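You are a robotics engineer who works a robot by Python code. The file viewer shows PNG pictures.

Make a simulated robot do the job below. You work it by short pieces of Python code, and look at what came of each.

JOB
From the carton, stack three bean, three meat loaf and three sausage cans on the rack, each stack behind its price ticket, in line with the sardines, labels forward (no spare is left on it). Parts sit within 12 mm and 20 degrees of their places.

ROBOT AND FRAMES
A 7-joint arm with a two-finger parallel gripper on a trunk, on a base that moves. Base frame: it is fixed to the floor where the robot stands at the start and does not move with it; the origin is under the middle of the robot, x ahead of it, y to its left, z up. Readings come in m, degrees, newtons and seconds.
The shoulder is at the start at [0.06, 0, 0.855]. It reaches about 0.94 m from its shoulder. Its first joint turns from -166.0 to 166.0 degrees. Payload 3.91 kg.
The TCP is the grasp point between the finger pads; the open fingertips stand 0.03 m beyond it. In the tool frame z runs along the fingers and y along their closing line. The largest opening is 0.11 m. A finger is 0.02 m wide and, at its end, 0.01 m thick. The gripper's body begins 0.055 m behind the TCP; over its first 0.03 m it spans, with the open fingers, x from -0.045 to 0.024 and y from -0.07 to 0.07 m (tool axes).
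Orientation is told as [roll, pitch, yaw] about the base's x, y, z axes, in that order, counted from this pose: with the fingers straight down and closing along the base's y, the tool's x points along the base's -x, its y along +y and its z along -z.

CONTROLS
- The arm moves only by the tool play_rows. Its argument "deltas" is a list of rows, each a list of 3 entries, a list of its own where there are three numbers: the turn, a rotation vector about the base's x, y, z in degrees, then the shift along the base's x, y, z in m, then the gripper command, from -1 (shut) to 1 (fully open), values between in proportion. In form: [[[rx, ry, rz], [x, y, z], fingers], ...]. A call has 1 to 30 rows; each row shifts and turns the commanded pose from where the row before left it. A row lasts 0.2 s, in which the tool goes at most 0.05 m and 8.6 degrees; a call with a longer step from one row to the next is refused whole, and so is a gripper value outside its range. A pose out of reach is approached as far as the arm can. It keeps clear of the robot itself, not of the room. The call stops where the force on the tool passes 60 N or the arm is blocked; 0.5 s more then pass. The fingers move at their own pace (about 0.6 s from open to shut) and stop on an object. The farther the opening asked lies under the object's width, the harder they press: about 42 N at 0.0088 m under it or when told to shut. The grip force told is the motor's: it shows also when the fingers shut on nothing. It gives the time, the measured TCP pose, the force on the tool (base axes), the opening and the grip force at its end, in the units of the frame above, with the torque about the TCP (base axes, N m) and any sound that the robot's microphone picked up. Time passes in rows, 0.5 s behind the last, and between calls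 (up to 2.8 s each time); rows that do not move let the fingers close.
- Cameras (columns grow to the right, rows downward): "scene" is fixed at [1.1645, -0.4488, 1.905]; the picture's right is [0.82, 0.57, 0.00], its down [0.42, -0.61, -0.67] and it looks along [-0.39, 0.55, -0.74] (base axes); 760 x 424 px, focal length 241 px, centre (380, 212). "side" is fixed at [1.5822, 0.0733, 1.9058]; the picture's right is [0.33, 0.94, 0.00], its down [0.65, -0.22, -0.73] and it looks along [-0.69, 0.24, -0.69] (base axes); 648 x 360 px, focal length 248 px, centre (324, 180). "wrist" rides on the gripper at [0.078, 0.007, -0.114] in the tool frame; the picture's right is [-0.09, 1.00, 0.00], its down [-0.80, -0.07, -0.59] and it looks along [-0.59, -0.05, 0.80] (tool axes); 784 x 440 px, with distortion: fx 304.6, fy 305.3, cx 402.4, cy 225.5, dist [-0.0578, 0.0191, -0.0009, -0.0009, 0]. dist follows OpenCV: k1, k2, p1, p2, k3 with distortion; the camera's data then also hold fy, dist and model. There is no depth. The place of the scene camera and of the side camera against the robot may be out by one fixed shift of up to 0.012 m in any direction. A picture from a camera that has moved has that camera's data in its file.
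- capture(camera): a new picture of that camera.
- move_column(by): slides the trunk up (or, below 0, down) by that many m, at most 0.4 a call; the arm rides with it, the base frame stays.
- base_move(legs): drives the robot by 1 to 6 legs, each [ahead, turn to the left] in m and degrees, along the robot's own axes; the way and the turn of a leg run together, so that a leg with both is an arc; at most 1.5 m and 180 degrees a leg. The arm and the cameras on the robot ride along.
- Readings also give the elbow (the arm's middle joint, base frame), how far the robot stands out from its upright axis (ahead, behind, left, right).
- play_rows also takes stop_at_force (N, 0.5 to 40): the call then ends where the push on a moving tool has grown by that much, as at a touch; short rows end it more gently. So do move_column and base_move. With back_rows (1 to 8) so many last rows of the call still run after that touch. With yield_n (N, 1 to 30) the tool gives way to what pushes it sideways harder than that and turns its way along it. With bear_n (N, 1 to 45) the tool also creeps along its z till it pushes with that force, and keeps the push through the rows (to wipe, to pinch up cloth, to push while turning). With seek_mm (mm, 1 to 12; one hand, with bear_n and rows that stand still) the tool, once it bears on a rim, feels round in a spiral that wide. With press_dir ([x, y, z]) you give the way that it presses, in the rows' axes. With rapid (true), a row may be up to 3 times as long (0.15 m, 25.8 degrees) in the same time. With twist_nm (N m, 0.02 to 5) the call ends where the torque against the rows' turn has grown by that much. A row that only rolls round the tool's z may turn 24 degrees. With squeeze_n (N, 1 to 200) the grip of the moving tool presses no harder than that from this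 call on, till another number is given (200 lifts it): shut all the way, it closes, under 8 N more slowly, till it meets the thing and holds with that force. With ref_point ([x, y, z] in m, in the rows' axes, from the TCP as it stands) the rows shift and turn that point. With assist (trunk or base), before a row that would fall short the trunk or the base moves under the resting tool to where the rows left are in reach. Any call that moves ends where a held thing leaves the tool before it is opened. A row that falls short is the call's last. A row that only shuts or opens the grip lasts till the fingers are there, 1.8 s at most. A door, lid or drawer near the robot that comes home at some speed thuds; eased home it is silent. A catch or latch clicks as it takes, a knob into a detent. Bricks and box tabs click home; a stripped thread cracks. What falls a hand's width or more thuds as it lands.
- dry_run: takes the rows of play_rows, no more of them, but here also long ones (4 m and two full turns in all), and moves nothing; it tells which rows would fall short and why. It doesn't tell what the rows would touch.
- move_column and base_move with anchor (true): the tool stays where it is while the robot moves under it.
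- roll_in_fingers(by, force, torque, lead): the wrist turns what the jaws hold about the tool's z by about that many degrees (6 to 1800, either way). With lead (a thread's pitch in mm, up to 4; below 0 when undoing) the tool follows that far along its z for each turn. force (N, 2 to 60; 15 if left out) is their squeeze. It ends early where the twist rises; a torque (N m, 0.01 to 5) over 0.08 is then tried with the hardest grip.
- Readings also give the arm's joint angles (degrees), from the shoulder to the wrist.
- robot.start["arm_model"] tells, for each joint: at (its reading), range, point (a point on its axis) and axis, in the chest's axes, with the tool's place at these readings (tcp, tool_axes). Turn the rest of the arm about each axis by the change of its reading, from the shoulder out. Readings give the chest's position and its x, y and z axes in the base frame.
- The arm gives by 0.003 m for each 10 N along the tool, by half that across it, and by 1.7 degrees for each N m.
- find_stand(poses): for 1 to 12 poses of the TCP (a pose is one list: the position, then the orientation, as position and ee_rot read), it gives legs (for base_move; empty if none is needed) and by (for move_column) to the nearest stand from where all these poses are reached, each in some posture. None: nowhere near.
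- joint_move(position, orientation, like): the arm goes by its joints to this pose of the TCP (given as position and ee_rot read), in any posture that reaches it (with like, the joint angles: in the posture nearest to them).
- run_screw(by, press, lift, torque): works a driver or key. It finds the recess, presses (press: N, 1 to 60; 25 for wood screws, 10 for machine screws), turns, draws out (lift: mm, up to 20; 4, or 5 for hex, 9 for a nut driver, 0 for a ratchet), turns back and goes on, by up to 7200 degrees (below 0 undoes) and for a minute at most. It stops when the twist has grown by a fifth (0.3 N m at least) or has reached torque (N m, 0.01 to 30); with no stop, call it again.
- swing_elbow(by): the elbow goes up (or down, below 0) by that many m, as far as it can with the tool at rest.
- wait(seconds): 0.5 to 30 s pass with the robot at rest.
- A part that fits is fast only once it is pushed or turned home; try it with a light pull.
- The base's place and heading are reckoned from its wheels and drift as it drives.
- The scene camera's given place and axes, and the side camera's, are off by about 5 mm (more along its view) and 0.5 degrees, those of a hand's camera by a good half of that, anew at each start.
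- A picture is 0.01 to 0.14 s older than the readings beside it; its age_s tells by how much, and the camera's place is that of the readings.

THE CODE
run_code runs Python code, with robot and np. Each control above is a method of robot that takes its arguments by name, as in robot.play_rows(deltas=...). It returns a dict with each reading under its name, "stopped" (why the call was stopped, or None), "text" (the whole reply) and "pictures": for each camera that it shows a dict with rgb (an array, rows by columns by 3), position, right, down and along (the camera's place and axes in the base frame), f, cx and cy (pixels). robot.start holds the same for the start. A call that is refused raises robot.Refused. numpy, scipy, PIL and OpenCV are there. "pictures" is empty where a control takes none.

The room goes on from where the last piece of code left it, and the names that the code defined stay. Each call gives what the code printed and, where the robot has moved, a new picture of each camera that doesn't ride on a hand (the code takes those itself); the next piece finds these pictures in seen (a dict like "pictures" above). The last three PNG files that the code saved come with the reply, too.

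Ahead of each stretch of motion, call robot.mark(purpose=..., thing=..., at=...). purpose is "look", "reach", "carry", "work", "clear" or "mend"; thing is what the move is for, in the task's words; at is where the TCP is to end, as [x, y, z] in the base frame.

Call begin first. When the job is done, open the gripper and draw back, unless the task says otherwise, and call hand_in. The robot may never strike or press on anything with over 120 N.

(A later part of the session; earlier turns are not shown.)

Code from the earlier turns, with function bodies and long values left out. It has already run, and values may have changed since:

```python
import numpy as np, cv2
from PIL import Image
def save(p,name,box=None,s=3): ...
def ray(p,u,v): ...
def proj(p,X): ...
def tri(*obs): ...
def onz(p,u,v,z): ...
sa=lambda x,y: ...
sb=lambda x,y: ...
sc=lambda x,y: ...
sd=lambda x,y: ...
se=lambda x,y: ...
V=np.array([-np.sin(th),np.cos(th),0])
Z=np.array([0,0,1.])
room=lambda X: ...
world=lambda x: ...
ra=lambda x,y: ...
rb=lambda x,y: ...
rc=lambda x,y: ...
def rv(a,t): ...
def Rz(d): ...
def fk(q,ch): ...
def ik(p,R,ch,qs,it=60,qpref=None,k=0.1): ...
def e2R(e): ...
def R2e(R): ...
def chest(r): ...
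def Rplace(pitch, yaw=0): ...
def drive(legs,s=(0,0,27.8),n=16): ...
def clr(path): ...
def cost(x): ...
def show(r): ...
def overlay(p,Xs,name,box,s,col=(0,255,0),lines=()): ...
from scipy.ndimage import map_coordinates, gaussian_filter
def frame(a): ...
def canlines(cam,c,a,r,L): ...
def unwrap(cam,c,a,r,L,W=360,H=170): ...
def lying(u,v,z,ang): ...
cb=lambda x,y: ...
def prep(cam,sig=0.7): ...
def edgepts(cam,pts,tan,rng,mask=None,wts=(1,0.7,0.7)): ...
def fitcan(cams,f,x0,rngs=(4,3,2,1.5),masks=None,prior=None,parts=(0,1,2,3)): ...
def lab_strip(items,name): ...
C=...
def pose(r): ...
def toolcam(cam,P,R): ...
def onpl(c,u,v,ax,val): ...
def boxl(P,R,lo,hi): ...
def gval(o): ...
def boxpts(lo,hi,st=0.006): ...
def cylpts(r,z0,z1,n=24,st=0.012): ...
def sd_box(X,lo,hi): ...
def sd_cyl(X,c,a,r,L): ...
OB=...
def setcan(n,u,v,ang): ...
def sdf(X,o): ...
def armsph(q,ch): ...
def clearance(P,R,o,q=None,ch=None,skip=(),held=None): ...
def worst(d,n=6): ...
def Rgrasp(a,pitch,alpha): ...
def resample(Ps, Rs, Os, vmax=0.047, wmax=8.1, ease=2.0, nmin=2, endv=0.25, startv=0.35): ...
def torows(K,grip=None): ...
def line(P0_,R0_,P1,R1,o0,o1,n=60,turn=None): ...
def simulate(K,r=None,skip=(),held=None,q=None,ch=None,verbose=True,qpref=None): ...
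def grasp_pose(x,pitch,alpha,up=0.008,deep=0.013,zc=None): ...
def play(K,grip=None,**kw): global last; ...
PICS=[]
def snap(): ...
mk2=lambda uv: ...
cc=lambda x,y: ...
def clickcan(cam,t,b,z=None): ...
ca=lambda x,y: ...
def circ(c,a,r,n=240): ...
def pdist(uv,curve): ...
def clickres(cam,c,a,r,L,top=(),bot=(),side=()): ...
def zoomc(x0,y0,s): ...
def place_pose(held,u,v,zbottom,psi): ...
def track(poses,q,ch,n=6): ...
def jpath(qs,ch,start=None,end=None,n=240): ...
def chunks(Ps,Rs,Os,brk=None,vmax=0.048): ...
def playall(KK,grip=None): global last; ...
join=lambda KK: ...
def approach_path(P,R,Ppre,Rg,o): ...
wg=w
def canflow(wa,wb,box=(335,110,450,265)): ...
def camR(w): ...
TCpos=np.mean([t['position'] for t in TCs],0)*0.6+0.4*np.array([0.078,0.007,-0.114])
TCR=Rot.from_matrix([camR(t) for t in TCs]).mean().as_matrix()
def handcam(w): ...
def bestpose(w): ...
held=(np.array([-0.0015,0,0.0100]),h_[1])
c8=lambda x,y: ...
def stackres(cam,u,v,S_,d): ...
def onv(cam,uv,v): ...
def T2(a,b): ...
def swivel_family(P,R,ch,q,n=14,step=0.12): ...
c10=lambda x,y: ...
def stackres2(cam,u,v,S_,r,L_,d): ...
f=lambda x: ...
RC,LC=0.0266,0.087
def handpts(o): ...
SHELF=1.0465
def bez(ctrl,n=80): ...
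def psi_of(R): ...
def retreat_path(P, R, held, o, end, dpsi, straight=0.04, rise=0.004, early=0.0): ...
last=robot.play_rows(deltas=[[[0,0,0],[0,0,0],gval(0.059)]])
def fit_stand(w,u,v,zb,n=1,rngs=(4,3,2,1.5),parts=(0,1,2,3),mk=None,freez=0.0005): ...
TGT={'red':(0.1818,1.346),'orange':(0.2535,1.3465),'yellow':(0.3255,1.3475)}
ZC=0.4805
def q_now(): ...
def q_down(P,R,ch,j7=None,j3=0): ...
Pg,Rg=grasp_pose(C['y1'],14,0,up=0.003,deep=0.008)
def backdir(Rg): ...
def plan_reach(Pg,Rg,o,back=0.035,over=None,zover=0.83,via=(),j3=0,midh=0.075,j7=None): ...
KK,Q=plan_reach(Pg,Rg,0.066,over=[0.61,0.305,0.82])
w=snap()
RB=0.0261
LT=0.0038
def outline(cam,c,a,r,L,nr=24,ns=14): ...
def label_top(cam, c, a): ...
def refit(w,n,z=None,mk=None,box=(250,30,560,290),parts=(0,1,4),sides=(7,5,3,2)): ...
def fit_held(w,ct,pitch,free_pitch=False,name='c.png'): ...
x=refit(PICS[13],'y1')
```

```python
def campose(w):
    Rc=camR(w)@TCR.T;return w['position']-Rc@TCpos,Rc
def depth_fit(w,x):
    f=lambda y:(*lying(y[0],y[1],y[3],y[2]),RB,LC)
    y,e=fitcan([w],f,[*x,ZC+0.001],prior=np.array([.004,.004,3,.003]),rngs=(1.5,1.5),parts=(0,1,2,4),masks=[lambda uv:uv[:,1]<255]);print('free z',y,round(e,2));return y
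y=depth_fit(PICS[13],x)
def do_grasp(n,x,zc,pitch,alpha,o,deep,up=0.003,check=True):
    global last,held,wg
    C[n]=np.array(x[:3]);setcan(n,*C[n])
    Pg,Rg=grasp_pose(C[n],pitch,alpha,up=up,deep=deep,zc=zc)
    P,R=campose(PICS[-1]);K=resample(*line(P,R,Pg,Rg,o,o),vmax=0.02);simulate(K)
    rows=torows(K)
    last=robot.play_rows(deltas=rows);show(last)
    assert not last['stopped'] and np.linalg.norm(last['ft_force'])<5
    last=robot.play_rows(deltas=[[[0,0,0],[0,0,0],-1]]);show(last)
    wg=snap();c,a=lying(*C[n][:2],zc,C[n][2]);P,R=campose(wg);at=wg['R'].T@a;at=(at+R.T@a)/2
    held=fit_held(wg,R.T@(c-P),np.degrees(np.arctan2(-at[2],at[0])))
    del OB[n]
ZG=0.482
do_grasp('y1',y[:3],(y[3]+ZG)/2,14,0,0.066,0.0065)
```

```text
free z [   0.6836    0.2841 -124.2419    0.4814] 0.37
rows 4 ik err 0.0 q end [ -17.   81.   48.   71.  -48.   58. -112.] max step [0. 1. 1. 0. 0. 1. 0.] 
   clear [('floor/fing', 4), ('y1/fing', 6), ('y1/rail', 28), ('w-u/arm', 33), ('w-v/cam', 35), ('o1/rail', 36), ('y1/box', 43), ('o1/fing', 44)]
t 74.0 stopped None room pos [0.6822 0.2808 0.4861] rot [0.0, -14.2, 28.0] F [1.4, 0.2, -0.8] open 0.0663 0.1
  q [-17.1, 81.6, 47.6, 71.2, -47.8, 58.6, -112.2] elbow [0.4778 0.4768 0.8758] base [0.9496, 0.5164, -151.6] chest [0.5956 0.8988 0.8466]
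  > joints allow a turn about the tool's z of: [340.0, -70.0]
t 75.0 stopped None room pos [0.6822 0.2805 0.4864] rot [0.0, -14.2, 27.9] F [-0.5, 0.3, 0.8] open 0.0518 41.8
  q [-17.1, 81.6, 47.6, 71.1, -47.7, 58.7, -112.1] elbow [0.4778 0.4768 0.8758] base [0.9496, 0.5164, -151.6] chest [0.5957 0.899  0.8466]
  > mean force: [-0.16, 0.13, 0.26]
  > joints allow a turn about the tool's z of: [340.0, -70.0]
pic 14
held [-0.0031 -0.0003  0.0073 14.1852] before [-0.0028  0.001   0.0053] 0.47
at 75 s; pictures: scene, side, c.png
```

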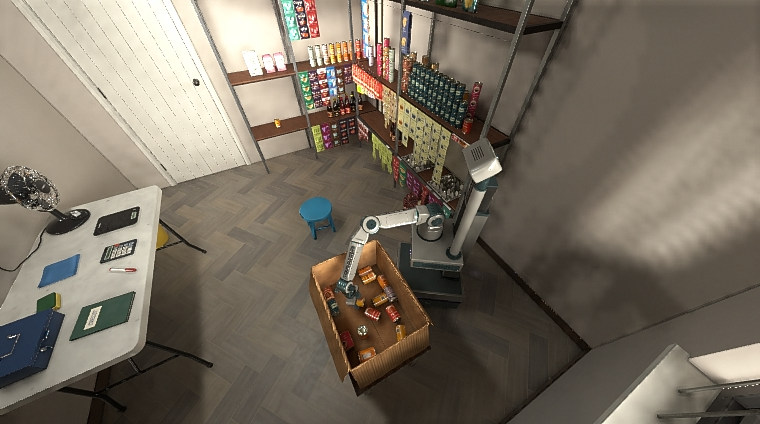

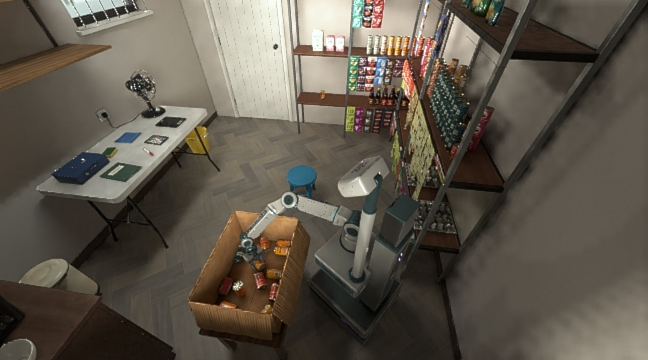

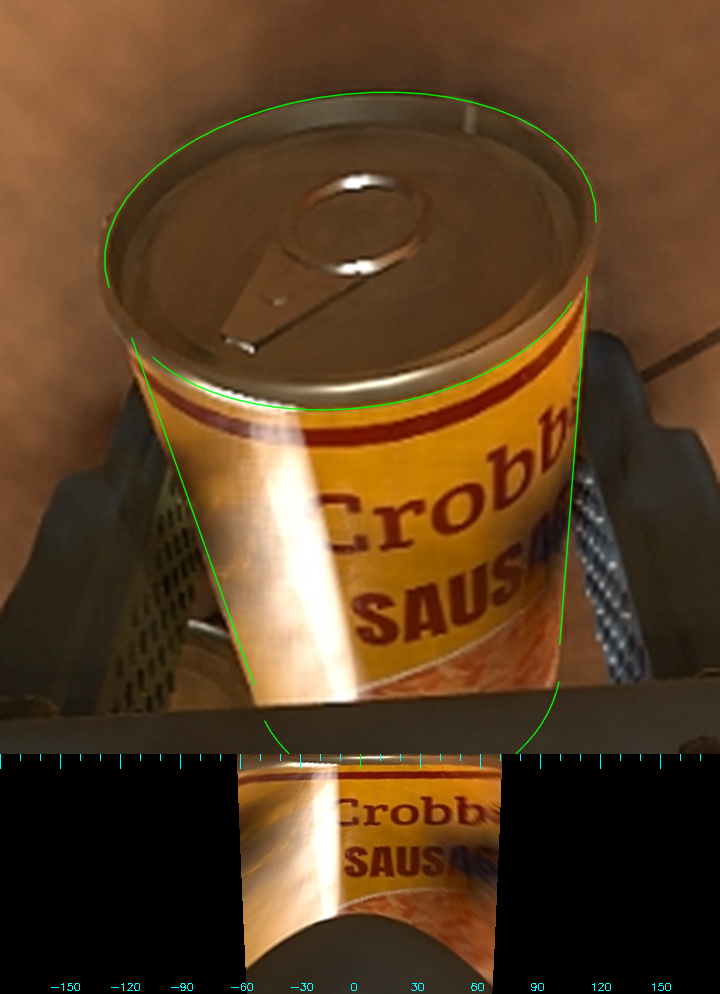

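```python
PSI=-31
robot.mark(purpose='carry',thing='sausage can',at=place_pose(held,*TGT['yellow'],SHELF,PSI)[0].tolist())
last=robot.move_column(by=0.11);show(last)
w=snap();print(canflow(wg,w))
def plan_carry(held,tgt,zs,psi,over=None,hover=0.010,seed=(85,10,10,100,-85,50,-85),back=0.15,appr=None,lift0=True,vias=()):
    ch=chest(last);P,R=pose(last);qn=q_now();g=room(P);b=backdir(R)
    over=np.array([g[0]-0.08,min(g[1],0.36),0.82]) if over is None else np.array(over)
    ups=([(P+b*0.04,R),(P+b*0.11,R)] if lift0 else [])+[(world(over),R)]
    lift=track(ups,qn,ch)
    Pf,Rf=place_pose(held,*tgt,zs+hover,psi);d=Rz(psi if appr is None else appr)@V
    qf,e=ik(Pf,Rf,ch,np.radians(seed));assert e<1e-3
    outs=track([(Pf-d*0.03+Z*0.004,Rf),(Pf-d*0.07+Z*0.012,Rf),(Pf-d*back+Z*0.025,Rf)],qf,ch)
    Ps,Rs,t=jpath([qn]+lift+list(vias)+outs[::-1]+[qf],ch,(P,R),(Pf,Rf),n=400)
    dd=np.linalg.norm(np.diff(Ps,axis=0),axis=1);dist=np.r_[np.cumsum(dd[::-1])[::-1],0];d0=np.r_[0,np.cumsum(dd)]
    vm=np.minimum(np.interp(dist,[0.03,0.2],[0.018,0.048]),np.interp(d0,[0,0.1],[0.025 if lift0 else 0.048,0.048]))
    KK=chunks(Ps,Rs,np.full(len(Ps),0.052),brk=int(np.argmax(dist<back+0.02)),vmax=vm);print([len(k)-1 for k in KK],'break at',room(KK[0][-1][0]))
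    Q=simulate(join(KK),held=held)
    K2=resample(*line(Pf,Rf,Pf-Z*hover,Rf,0.052,0.058));simulate(K2,q=np.radians(Q[-1]))
    return KK,Q
KK,Q=plan_carry(held,TGT['yellow'],SHELF,PSI,over=[0.60,0.32,0.82],lift0=False)
for k,q in list(zip(join(KK),Q))[::3]:print(room(k[0]).round(3),room(k[1][:,2]).round(2),q.round())
```

```text
t 76.9 stopped None room pos [0.6809 0.2798 0.5967] rot [0.0, -14.2, 27.9] F [0.2, 0.5, -1.6] open 0.0518 42.6
  q [-16.9, 81.7, 48.0, 71.1, -48.2, 58.8, -112.0] elbow [0.4774 0.4761 0.985 ] base [0.9496, 0.5164, -151.6] chest [0.596  0.8997 0.9556]
pic 15
[(0.0, 0.0, 0.98), (0.0, 0.0, 0.99)]
[30, 11] break at [0.1927 1.1137 1.1268]
rows 41 ik err 0.0 q end [ 89.  18. -13. 104. -81.  69. -61.] max step [4. 5. 3. 4. 2. 4. 3.] 
   clear [('shelf/can', 8), ('post/rail', 22), ('shelf/box', 25), ('R1/rail', 34), ('post/fing', 34), ('shelf/fing', 38), ('shelf/j7', 40), ('w-v/cam', 40)]
rows 2 ik err 0.0 q end [ 89.  19. -13. 105. -82.  69. -60.] max step [0. 0. 0. 0. 0. 0. 1.] 
   clear [('shelf/box', 15), ('post/rail', 22), ('shelf/fing', 28), ('shelf/j7', 30), ('post/fing', 31), ('R1/rail', 34), ('shelf/rail', 35), ('R1/fing', 54)]
[0.681 0.28  0.597] [ 0.14  0.2  -0.97] [ -17.   82.   48.   71.  -48.   59. -112.]
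[0.661 0.282 0.696] [ 0.18  0.2  -0.96] [ -10.   72.   53.   78.  -44.   63. -114.]
[0.601 0.319 0.819] [ 0.14  0.2  -0.97] [   1.   58.   59.   89.  -39.   71. -115.]
[0.491 0.377 0.888] [-0.03  0.27 -0.96] [  12.   44.   58.   96.  -37.   79. -111.]
[0.374 0.447 0.93 ] [-0.17  0.39 -0.9 ] [  21.   35.   52.   99.  -38.   86. -105.]
[0.276 0.53  0.966] [-0.21  0.55 -0.81] [ 28.  29.  44. 100. -40.  92. -98.]
[0.202 0.629 1.003] [-0.17  0.69 -0.7 ] [ 35.  24.  35. 101. -45.  96. -91.]
[0.155 0.743 1.04 ] [-0.05  0.81 -0.58] [ 42.  21.  26. 101. -50.  99. -83.]
[0.137 0.872 1.077] [ 0.12  0.88 -0.47] [ 51.  18.  17. 101. -56. 101. -75.]
[0.156 1.01  1.11 ] [ 0.31  0.88 -0.36] [ 60.  16.   8. 101. -62. 100. -68.]
[0.193 1.114 1.127] [ 0.43  0.85 -0.29] [ 68.  16.   1. 102. -68.  96. -64.]
[0.239 1.203 1.131] [ 0.5   0.83 -0.25] [ 75.  15.  -5. 103. -73.  89. -62.]
[0.285 1.28  1.117] [ 0.5   0.83 -0.24] [ 83.  16.  -9. 105. -78.  78. -62.]
[0.314 1.328 1.107] [ 0.5   0.83 -0.25] [ 87.  18. -12. 104. -80.  71. -61.]
at 77 s; pictures: scene, side
```

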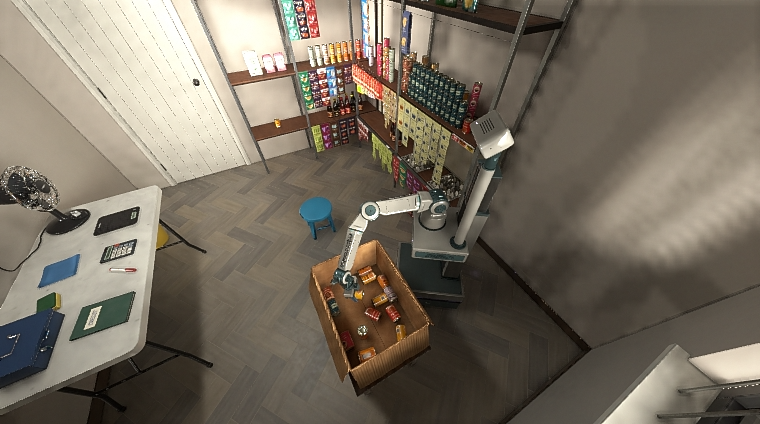

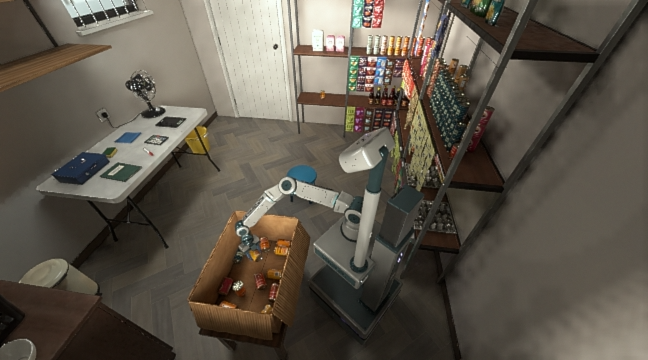

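```python
def run_carry(KK):
    for i,K in enumerate(KK):
        play(K,-1);assert not last['stopped']
        w=snap();fl=canflow(wg,w);print(fl)
        assert max(abs(v) for f in fl for v in f[:2] if f[2]>0.7 or True)<1.6 or min(f[2] for f in fl)<0.7
    Pb,Rb=bestpose(w);print('can centre',room(Pb+Rb@(held[0]*[1,0,1])),'axis',room(Rb@held[1]))
    return w
w=run_carry(KK)
def rack_overlay(w,name='c.png',box=(0,0,784,440),s=2):
    L=[circ(world([0.1070,1.345,1.049+k*LC]),Z,RC) for k in (1,2)]+[circ(world(o[1]+[0,0,LC/2+0.001]),Z,RC) for n,o in OB.items() if n[0] in 'RYO' and n[1].isdigit()]
    L+=[np.linspace(world([0.374,v,1.05]),world([0.374,v,1.35]),20) for v in (1.256,1.281)]
    overlay(w,[],name,box,s,lines=L)
rack_overlay(PICS[-2],'b.png');rack_overlay(w)
```

```text
t 83.4 stopped None room pos [0.1922 1.1146 1.1289] rot [14.0, 72.8, -130.2] F [-0.7, 0.1, -1.2] open 0.0518 41.8
  q [65.8, 15.8, -1.6, 101.4, -67.6, 95.5, -63.7] elbow [0.4259 0.8757 1.3155] base [0.9496, 0.5164, -151.6] chest [0.5957 0.899  0.9595]
  > joints allow a turn about the tool's z of: [230.0, -110.0]
  err mm [-0.5  0.8  2.1] deg 0.24
pic 16
[(0.25, 0.0, 0.38), (-0.25, 0.25, 0.32)]
t 85.9 stopped None room pos [0.3247 1.3413 1.1054] rot [-0.9, 76.0, -149.9] F [-0.2, 0.3, -1.7] open 0.0518 41.3
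  q [88.9, 18.2, -12.8, 104.0, -81.4, 69.0, -60.8] elbow [0.4388 0.9376 1.3086] base [0.9496, 0.5164, -151.6] chest [0.596  0.8997 0.9583]
  > joints allow a turn about the tool's z of: [230.0, -110.0]
  err mm [ 2.4 -0.7  0.7] deg 0.37
pic 17
[(0.25, 0.0, 0.38), (0.0, 0.0, 0.25)]
can centre [0.3267 1.347  1.1016] axis [ 0.0006 -0.005   1.    ]
code11:9: RuntimeWarning: invalid value encountered in cast
  cv2.polylines(im,[(f(L)*16).round().astype(np.int32)],False,col,1,cv2.LINE_AA,4)
at 86 s; pictures: scene, side, b.png, c.png
```

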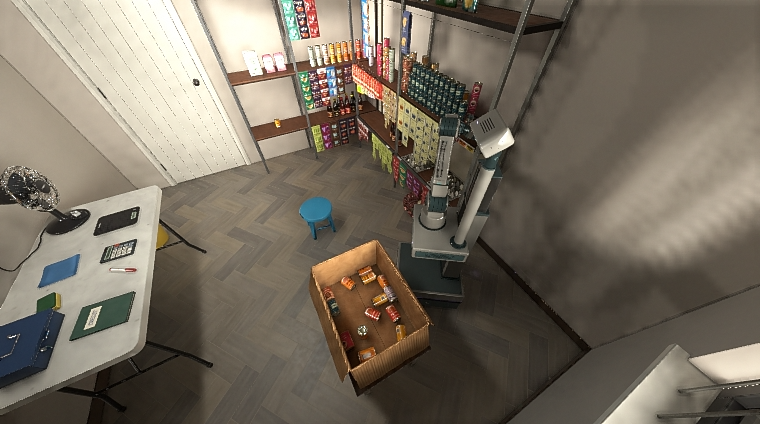

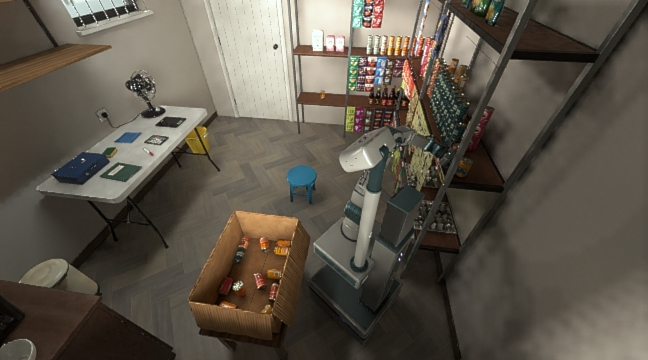

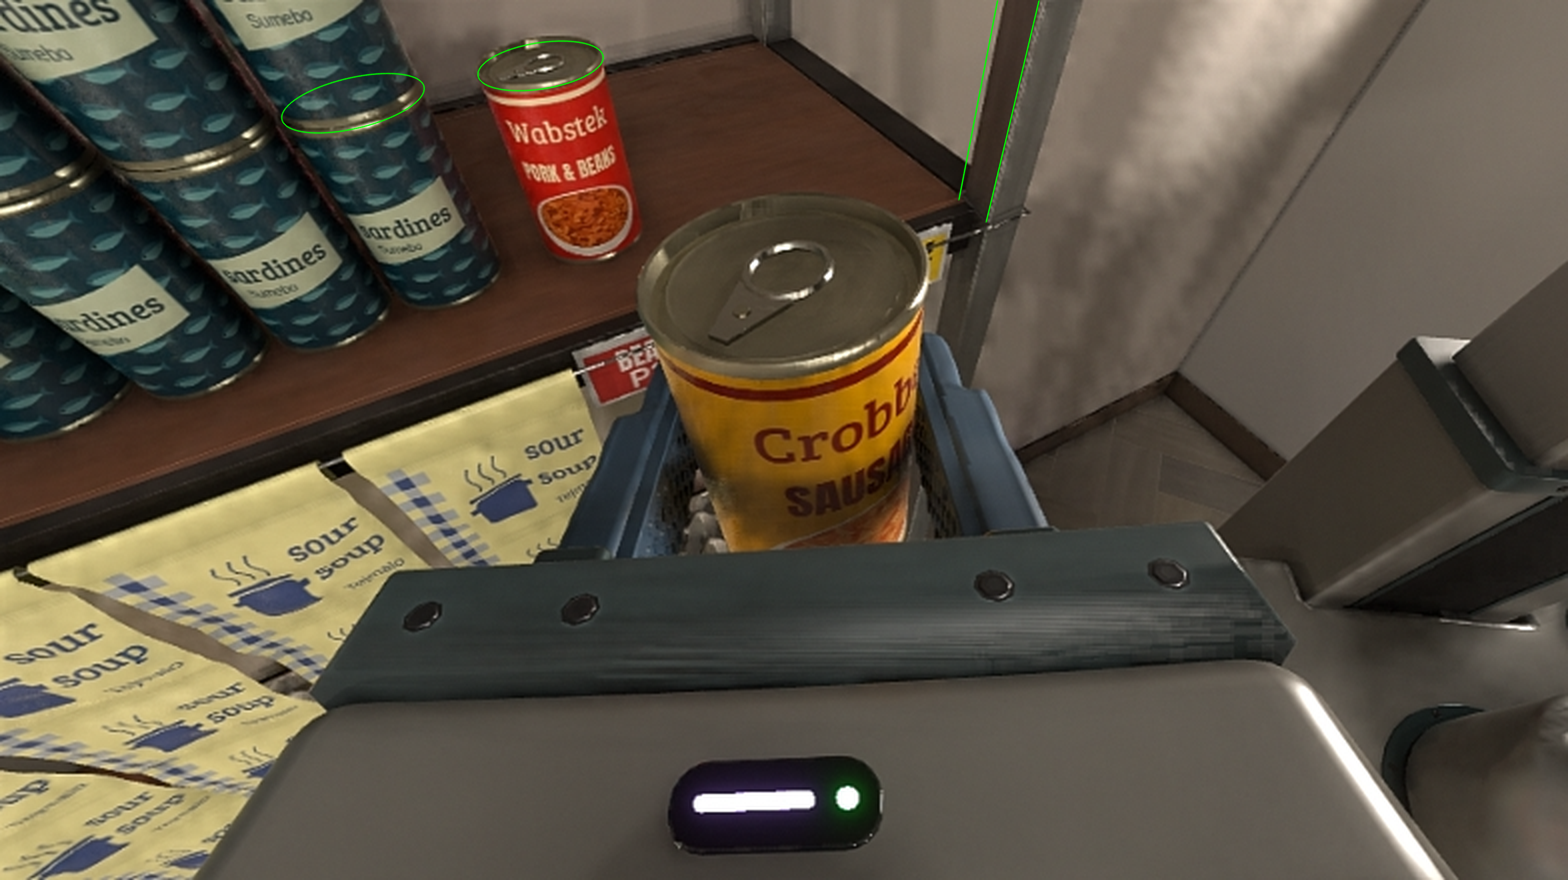

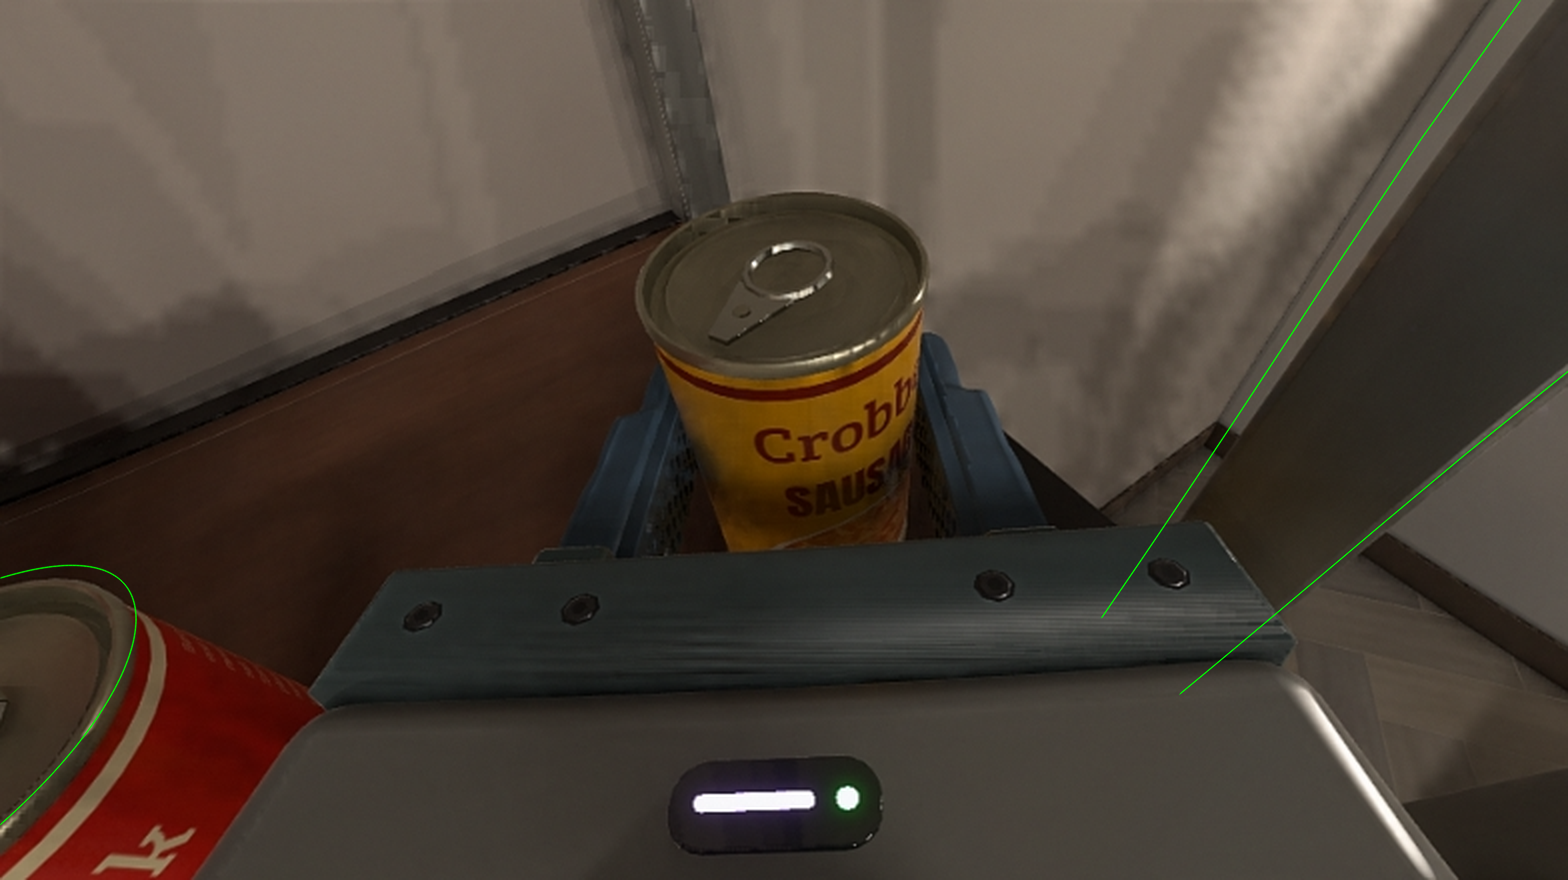

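```python
def canflow(wa,wb):
    def ch_(w):
        lab=cv2.cvtColor(w['rgb'].astype(np.float32)/255,cv2.COLOR_RGB2Lab);g=np.log(np.maximum(lab[...,0],3));return (g-gaussian_filter(g,3)).astype(np.float32)
    A=ch_(wa);B=ch_(wb);out=[]
    for (a0,b0,a1,b1) in [(385,185,440,235),(385,215,440,260)]:
        T=cv2.resize(A[b0:b1,a0:a1],None,fx=4,fy=4,interpolation=cv2.INTER_CUBIC);I=cv2.resize(B[b0-10:b1+10,a0-10:a1+10],None,fx=4,fy=4,interpolation=cv2.INTER_CUBIC)
        m=cv2.matchTemplate(I,T,cv2.TM_CCOEFF_NORMED);_,v,_,l=cv2.minMaxLoc(m);out.append((l[0]/4-10,l[1]/4-10,round(v,2)))
    return out
print(canflow(wg,PICS[-1]))
def set_down(tgt,zs,extra=0.006,force=3,corr=None):
    global last
    Pb,Rb=bestpose(PICS[-1]);c=room(Pb+Rb@(held[0]*[1,0,1]));ax=Rb@held[1]
    dxy=np.array([tgt[0]-c[0],tgt[1]-c[1],0]) if corr is None else np.array([*corr,0]);h=c[2]-LC/2-zs;print('correct',dxy*1000,'height',h)
    dr=np.degrees(np.cross(ax,Z))*0.7
    n=int(np.ceil((h+extra-0.003)/0.003))
    rows=[[dr.tolist(),(world(dxy)-Z*0.003).tolist(),-1]]+[[[0,0,0],[0,0,-0.003],-1] for _ in range(n)]
    last=robot.play_rows(deltas=rows,stop_at_force=force);show(last)
    w=snap();Pb,Rb=bestpose(w);c=room(Pb+Rb@(held[0]*[1,0,1]));print('can centre',c,'bottom',round(c[2]-LC/2,4),'axis',room(Rb@held[1]),canflow(wg,w),last['moment'])
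    return c
c=set_down(TGT['yellow'],SHELF)
```

```text
[(0.0, 0.25, 0.96), (0.0, 0.25, 0.93)]
correct [-1.248   0.4984  0.    ] height 0.0116004105490628
t 87.6 stopped stopped in row 6: the force on the tool changed by as much as was asked; the commanded pose now lies on the row's line, as far along as the tool got room pos [0.3211 1.3435 1.0935] rot [-1.1, 75.9, -149.9] F [0.5, -0.3, 0.6] open 0.0518 42.0
  q [88.7, 19.3, -13.1, 104.5, -81.8, 68.5, -59.2] elbow [0.4332 0.9443 1.3054] base [0.9496, 0.5164, -151.6] chest [0.5959 0.8996 0.9582]
  > joints allow a turn about the tool's z of: [230.0, -110.0]
  > stopped in row 6: the force on the tool changed by as much as was asked; the commanded pose now lies on the row's line, as far along as the tool got
pic 18
can centre [0.3244 1.3496 1.0892] bottom 1.0457 axis [ 0.0027 -0.0042  1.    ] [(0.0, 0.25, 0.96), (0.0, 0.25, 0.93)] [-0.06, 0.02, 0.01]
at 88 s; pictures: scene, side
```

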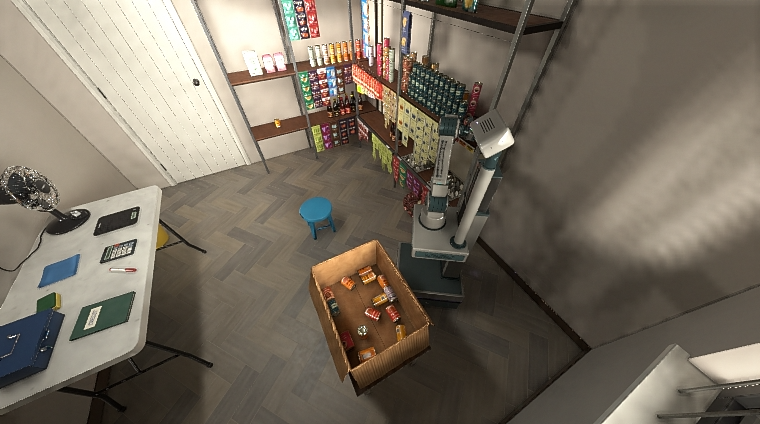

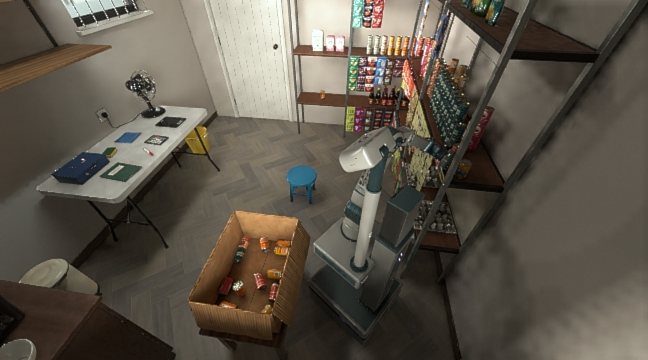

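```python
def release(name,thing,c,o,end,dpsi,early=0.0,go=True,minclr=0.0015):
    global last
    P,R=bestpose(PICS[-1]);OB[name]=('c',np.array(c),Z,RC,LC)
    Ps,Rs,Os,vm=retreat_path(P,R,held,o,end,dpsi,early=early)
    K=resample(Ps,Rs,Os,vmax=vm);Q=simulate(K)
    m=min(min(clearance(*k).values()) for k in K);assert m>minclr,m
    if not go:return
    robot.mark(purpose='clear',thing=thing,at=Ps[-1].tolist())
    last=robot.play_rows(deltas=[[[0,0,0],[0,0,0],gval(o)]]);show(last)
    assert last['opening']>o-0.002
    play(K)
    w=snap();rack_overlay(w);return w
w=release('Y1','sausage can',[0.325,1.3485,SHELF+LC/2],0.066,[0.19,1.10,1.16],22)
```

```text
rows 11 ik err 0.0 q end [ 66.   6.   3. 110. -77.  86. -64.] max step [3. 3. 3. 2. 1. 2. 1.] 
   clear [('Y1/fing', 5), ('shelf/box', 14), ('post/rail', 23), ('Y1/rail', 27), ('shelf/fing', 27), ('shelf/j7', 28), ('post/fing', 29), ('R1/rail', 32)]
t 88.1 stopped None room pos [0.3218 1.3429 1.0946] rot [-1.1, 75.9, -149.9] F [0.3, 0.3, -0.2] open 0.066 0.1
  q [88.7, 19.2, -13.1, 104.7, -81.8, 68.4, -59.1] elbow [0.4306 0.9415 1.3055] base [0.9496, 0.5164, -151.6] chest [0.5959 0.8996 0.9583]
  > mean force: [0.15, 0.58, 0.31]
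  > joints allow a turn about the tool's z of: [230.0, -110.0]
t 90.7 stopped None room pos [0.1902 1.091  1.1625] rot [-0.2, 75.9, -127.2] F [-0.3, -1.1, -0.3] open 0.066 0.0
  q [62.6, 5.6, 0.1, 110.3, -76.1, 86.3, -64.1] elbow [0.4877 0.8572 1.3312] base [0.9496, 0.5164, -151.6] chest [0.5959 0.8994 0.9583]
  > joints allow a turn about the tool's z of: [230.0, -100.0]
  err mm [ 1.2 -2.7 -2.2] deg 0.24
pic 19
at 91 s; pictures: scene, side, c.png
```

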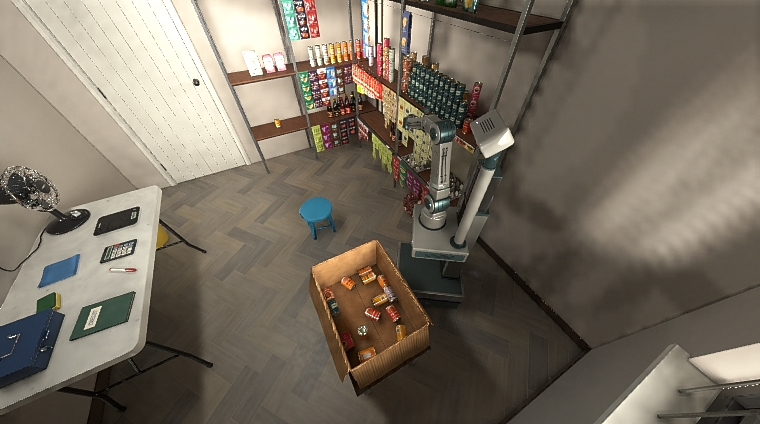

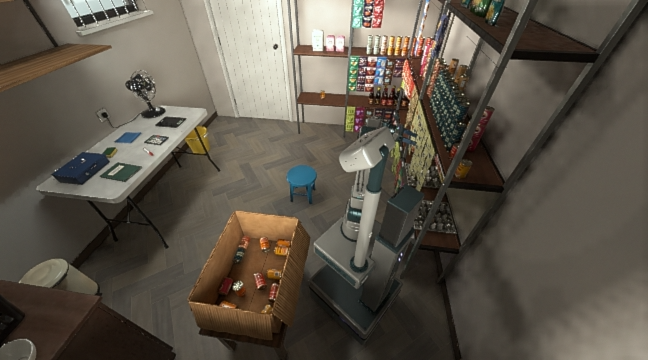

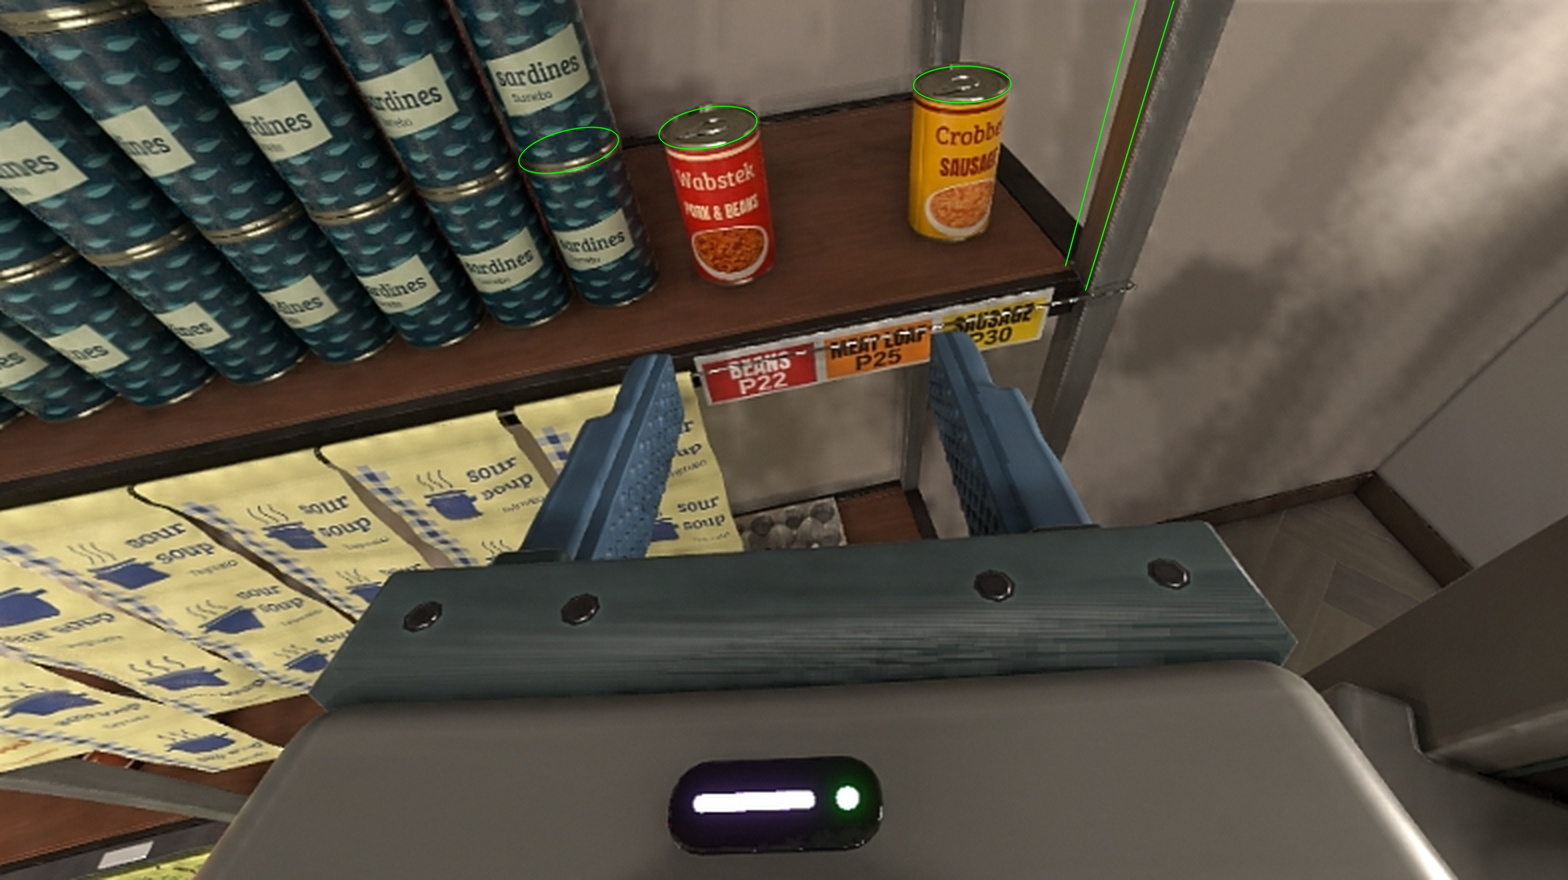

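```python
ZV=1.0485  # shelf height as the camera sees it
def meas(w,n,parts=(0,1,2,4),mk=None):
    c=OB[n][1];lvl=int(n[1])-1;zc=ZV+LC*(lvl+0.5)
    x,e=fitcan([w],lambda x:(world([x[0],x[1],zc]),Z,RB,LC),c[:2],prior=np.array([.005,.005]),rngs=(2.5,2,1.5,1.5),parts=parts,masks=[mk] if mk else None)
    print(n,x.round(4),round(e,2));return world([*x,zc])
def meas_all(w,names,box=None):
    it=[(n,w,meas(w,n),Z) for n in names];lab_strip(it,'b.png')
    L=[l for _,_,c,a in it for l in canlines(w,c,a,RB,LC)]
    if box is None:
        uv=proj(w,np.vstack(L));box=(int(max(uv[:,0].min()-50,0)),int(max(uv[:,1].min()-10,0)),int(min(uv[:,0].max()+30,784)),int(min(uv[:,1].max()+15,440)))
    overlay(w,[],'a.png',box,4,lines=L)
meas_all(w,['R1','Y1']);meas(PICS[16],'R1');meas(PICS[12],'R1')
print([onv(w,(p[0]/2-.25,p[1]/2-.25),1.261)[0].round(4) for p in [(704,366),(815,343),(824,341),(932,320),(1049,297)]])
OB['w-v']=('b',(0.48,0.05,0.45),(1.02,0.118,0.735))
for pitch,al,up in ((12,4,0.003),(10,3,0.0),(10,0,0.0)):
    Pg,Rg=grasp_pose(C['red2'],pitch,al,up=up,deep=0.008,zc=ZG)
    KK,Q=plan_reach(Pg,Rg,0.066,over=[0.78,0.39,0.83])
```

```text
R1 [0.183  1.3444] 0.3
Y1 [0.3241 1.3474] 0.31
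R1 [0.1814 1.345 ] 0.48
R1 [0.1816 1.342 ] 0.29
[np.float64(0.1541), np.float64(0.2174), np.float64(0.2226), np.float64(0.2854), np.float64(0.3556)]
[27, 10]
rows 37 ik err 0.0 q end [-54.  76.  25.  87. -54.  43. 162.] max step [5. 5. 3. 2. 3. 3. 9.] 
   clear [('w+v/rail', 8), ('w+v/arm', 9), ('red2/fing', 9), ('w+v/fing', 21), ('red1/fing', 30), ('w+v/j7', 31), ('floor/fing', 37), ('w+u/cam', 38)]
rows 3 ik err 0.0 q end [-56.  80.  23.  83. -55.  41. 162.] max step [1. 2. 1. 2. 1. 1. 0.] 
   clear [('floor/fing', 3), ('w+v/rail', 5), ('red2/fing', 6), ('w+v/arm', 6), ('w+v/fing', 18), ('w+v/j7', 29), ('red1/fing', 30), ('red2/rail', 32)]
[27, 10]
rows 37 ik err 0.0 q end [-54.  75.  23.  89. -54.  39. 163.] max step [5. 5. 3. 3. 3. 4. 9.] 
   clear [('w+v/arm', 5), ('w+v/rail', 6), ('red2/fing', 9), ('w+v/fing', 20), ('red1/fing', 28), ('w+v/j7', 29), ('floor/fing', 38), ('w+u/cam', 45)]
rows 3 ik err 0.0 q end [-55.  79.  22.  85. -55.  37. 163.] max step [1. 2. 1. 2. 1. 1. 0.] 
   clear [('floor/fing', 3), ('w+v/arm', 4), ('w+v/rail', 4), ('red2/fing', 6), ('w+v/fing', 18), ('w+v/j7', 27), ('red1/fing', 28), ('red2/rail', 33)]
[28, 10]
rows 38 ik err 0.0 q end [-56.  74.  22.  91. -58.  36. 169.] max step [5. 5. 3. 3. 3. 4. 8.] 
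   clear [('w+v/arm', -8), ('w+v/rail', 0), ('red2/fing', 9), ('w+v/fing', 17), ('w+v/j7', 20), ('red1/fing', 29), ('floor/fing', 41), ('w+v/box', 43)]
rows 3 ik err 0.0 q end [-57.  78.  21.  87. -59.  35. 169.] max step [1. 2. 1. 2. 1. 1. 0.] 
   clear [('w+v/arm', -8), ('w+v/rail', 1), ('floor/fing', 6), ('red2/fing', 6), ('w+v/fing', 17), ('w+v/j7', 20), ('red1/fing', 28), ('red2/rail', 33)]
at 91 s; pictures: b.png, a.png
```

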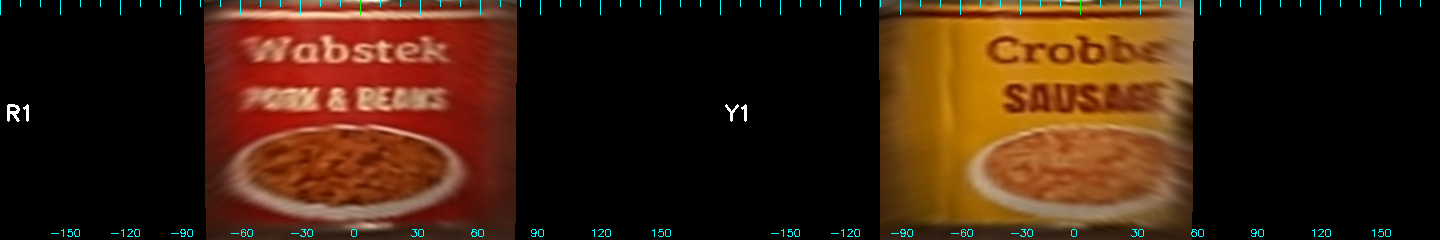

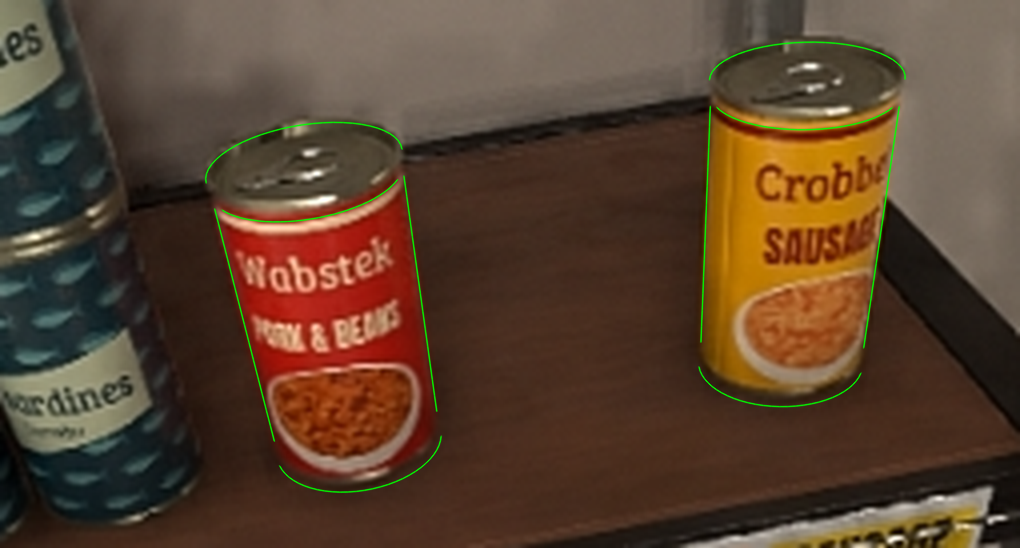

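```python
TGT['red']=(0.182,1.345);TGT['yellow']=(0.3247,1.348);TGT['orange']=(0.2533,1.3465)
OB['R1']=('c',np.array([*TGT['red'],SHELF+LC/2]),Z,RC,LC);OB['Y1']=('c',np.array([*TGT['yellow'],SHELF+LC/2]),Z,RC,LC)
def armsph(q,ch):
    P,R,p,ax=fk(q,ch)
    out=[(p[5]+ax[5]*s,0.043) for s in (-0.018,0,0.018)]+[(p[3]+ax[3]*s,0.065) for s in (-0.03,0.03)]
    out+=[(p[5]+(p[4]-p[5])*t,0.042+0.012*t) for t in np.linspace(0.15,1,7)]+[((p[3]+p[4])/2,0.06)]+[(p[1]+(p[3]-p[1])*t,0.065) for t in np.linspace(0.3,0.9,4)]
    return np.array([o[0] for o in out]),np.array([o[1] for o in out])
Pg,Rg=grasp_pose(C['red2'],12,4,up=0.003,deep=0.008,zc=ZG);Pg=Pg-V*0.002
KK,Q=plan_reach(Pg,Rg,0.066,over=[0.78,0.385,0.83])
robot.mark(purpose='reach',thing='bean can',at=Pg.tolist())
playall(KK)
w=snap();x=refit(w,'red2',z=ZG);y=depth_fit(w,x);save(w,'a.png',None,2)
```

```text
[28, 10]
rows 38 ik err 0.0 q end [-55.  76.  24.  86. -53.  43. 162.] max step [5. 5. 3. 2. 3. 3. 8.] 
   clear [('red2/fing', 8), ('w+v/rail', 10), ('w+v/arm', 21), ('w+v/fing', 23), ('red1/fing', 29), ('w+v/j7', 33), ('floor/fing', 37), ('w+u/cam', 38)]
rows 3 ik err 0.0 q end [-56.  81.  23.  83. -54.  41. 162.] max step [1. 2. 1. 2. 0. 1. 0.] 
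   clear [('floor/fing', 3), ('red2/fing', 5), ('w+v/rail', 7), ('w+v/arm', 18), ('w+v/fing', 20), ('red1/fing', 29), ('w+v/j7', 31), ('red2/rail', 32)]
t 99.1 stopped None room pos [0.8484 0.4369 0.5256] rot [-4.1, -12.2, 157.1] F [0.7, -0.4, -0.2] open 0.066 0.0
  q [-54.4, 75.7, 24.6, 86.6, -53.5, 43.0, 162.0] elbow [0.7096 0.5018 1.0175] base [0.9496, 0.5164, -151.6] chest [0.5957 0.8985 0.9578]
  > joints allow a turn about the tool's z of: [90.0, -340.0]
  err mm [0.3 0.2 0.9] deg 0.23
pic 20
red2 was [0.8432 0.4414 4.0461] now [0.8396 0.4388 4.385 ] 0.21
free z [0.839  0.4388 4.3478 0.481 ] 0.21
at 99 s; pictures: scene, side, c.png, a.png
```

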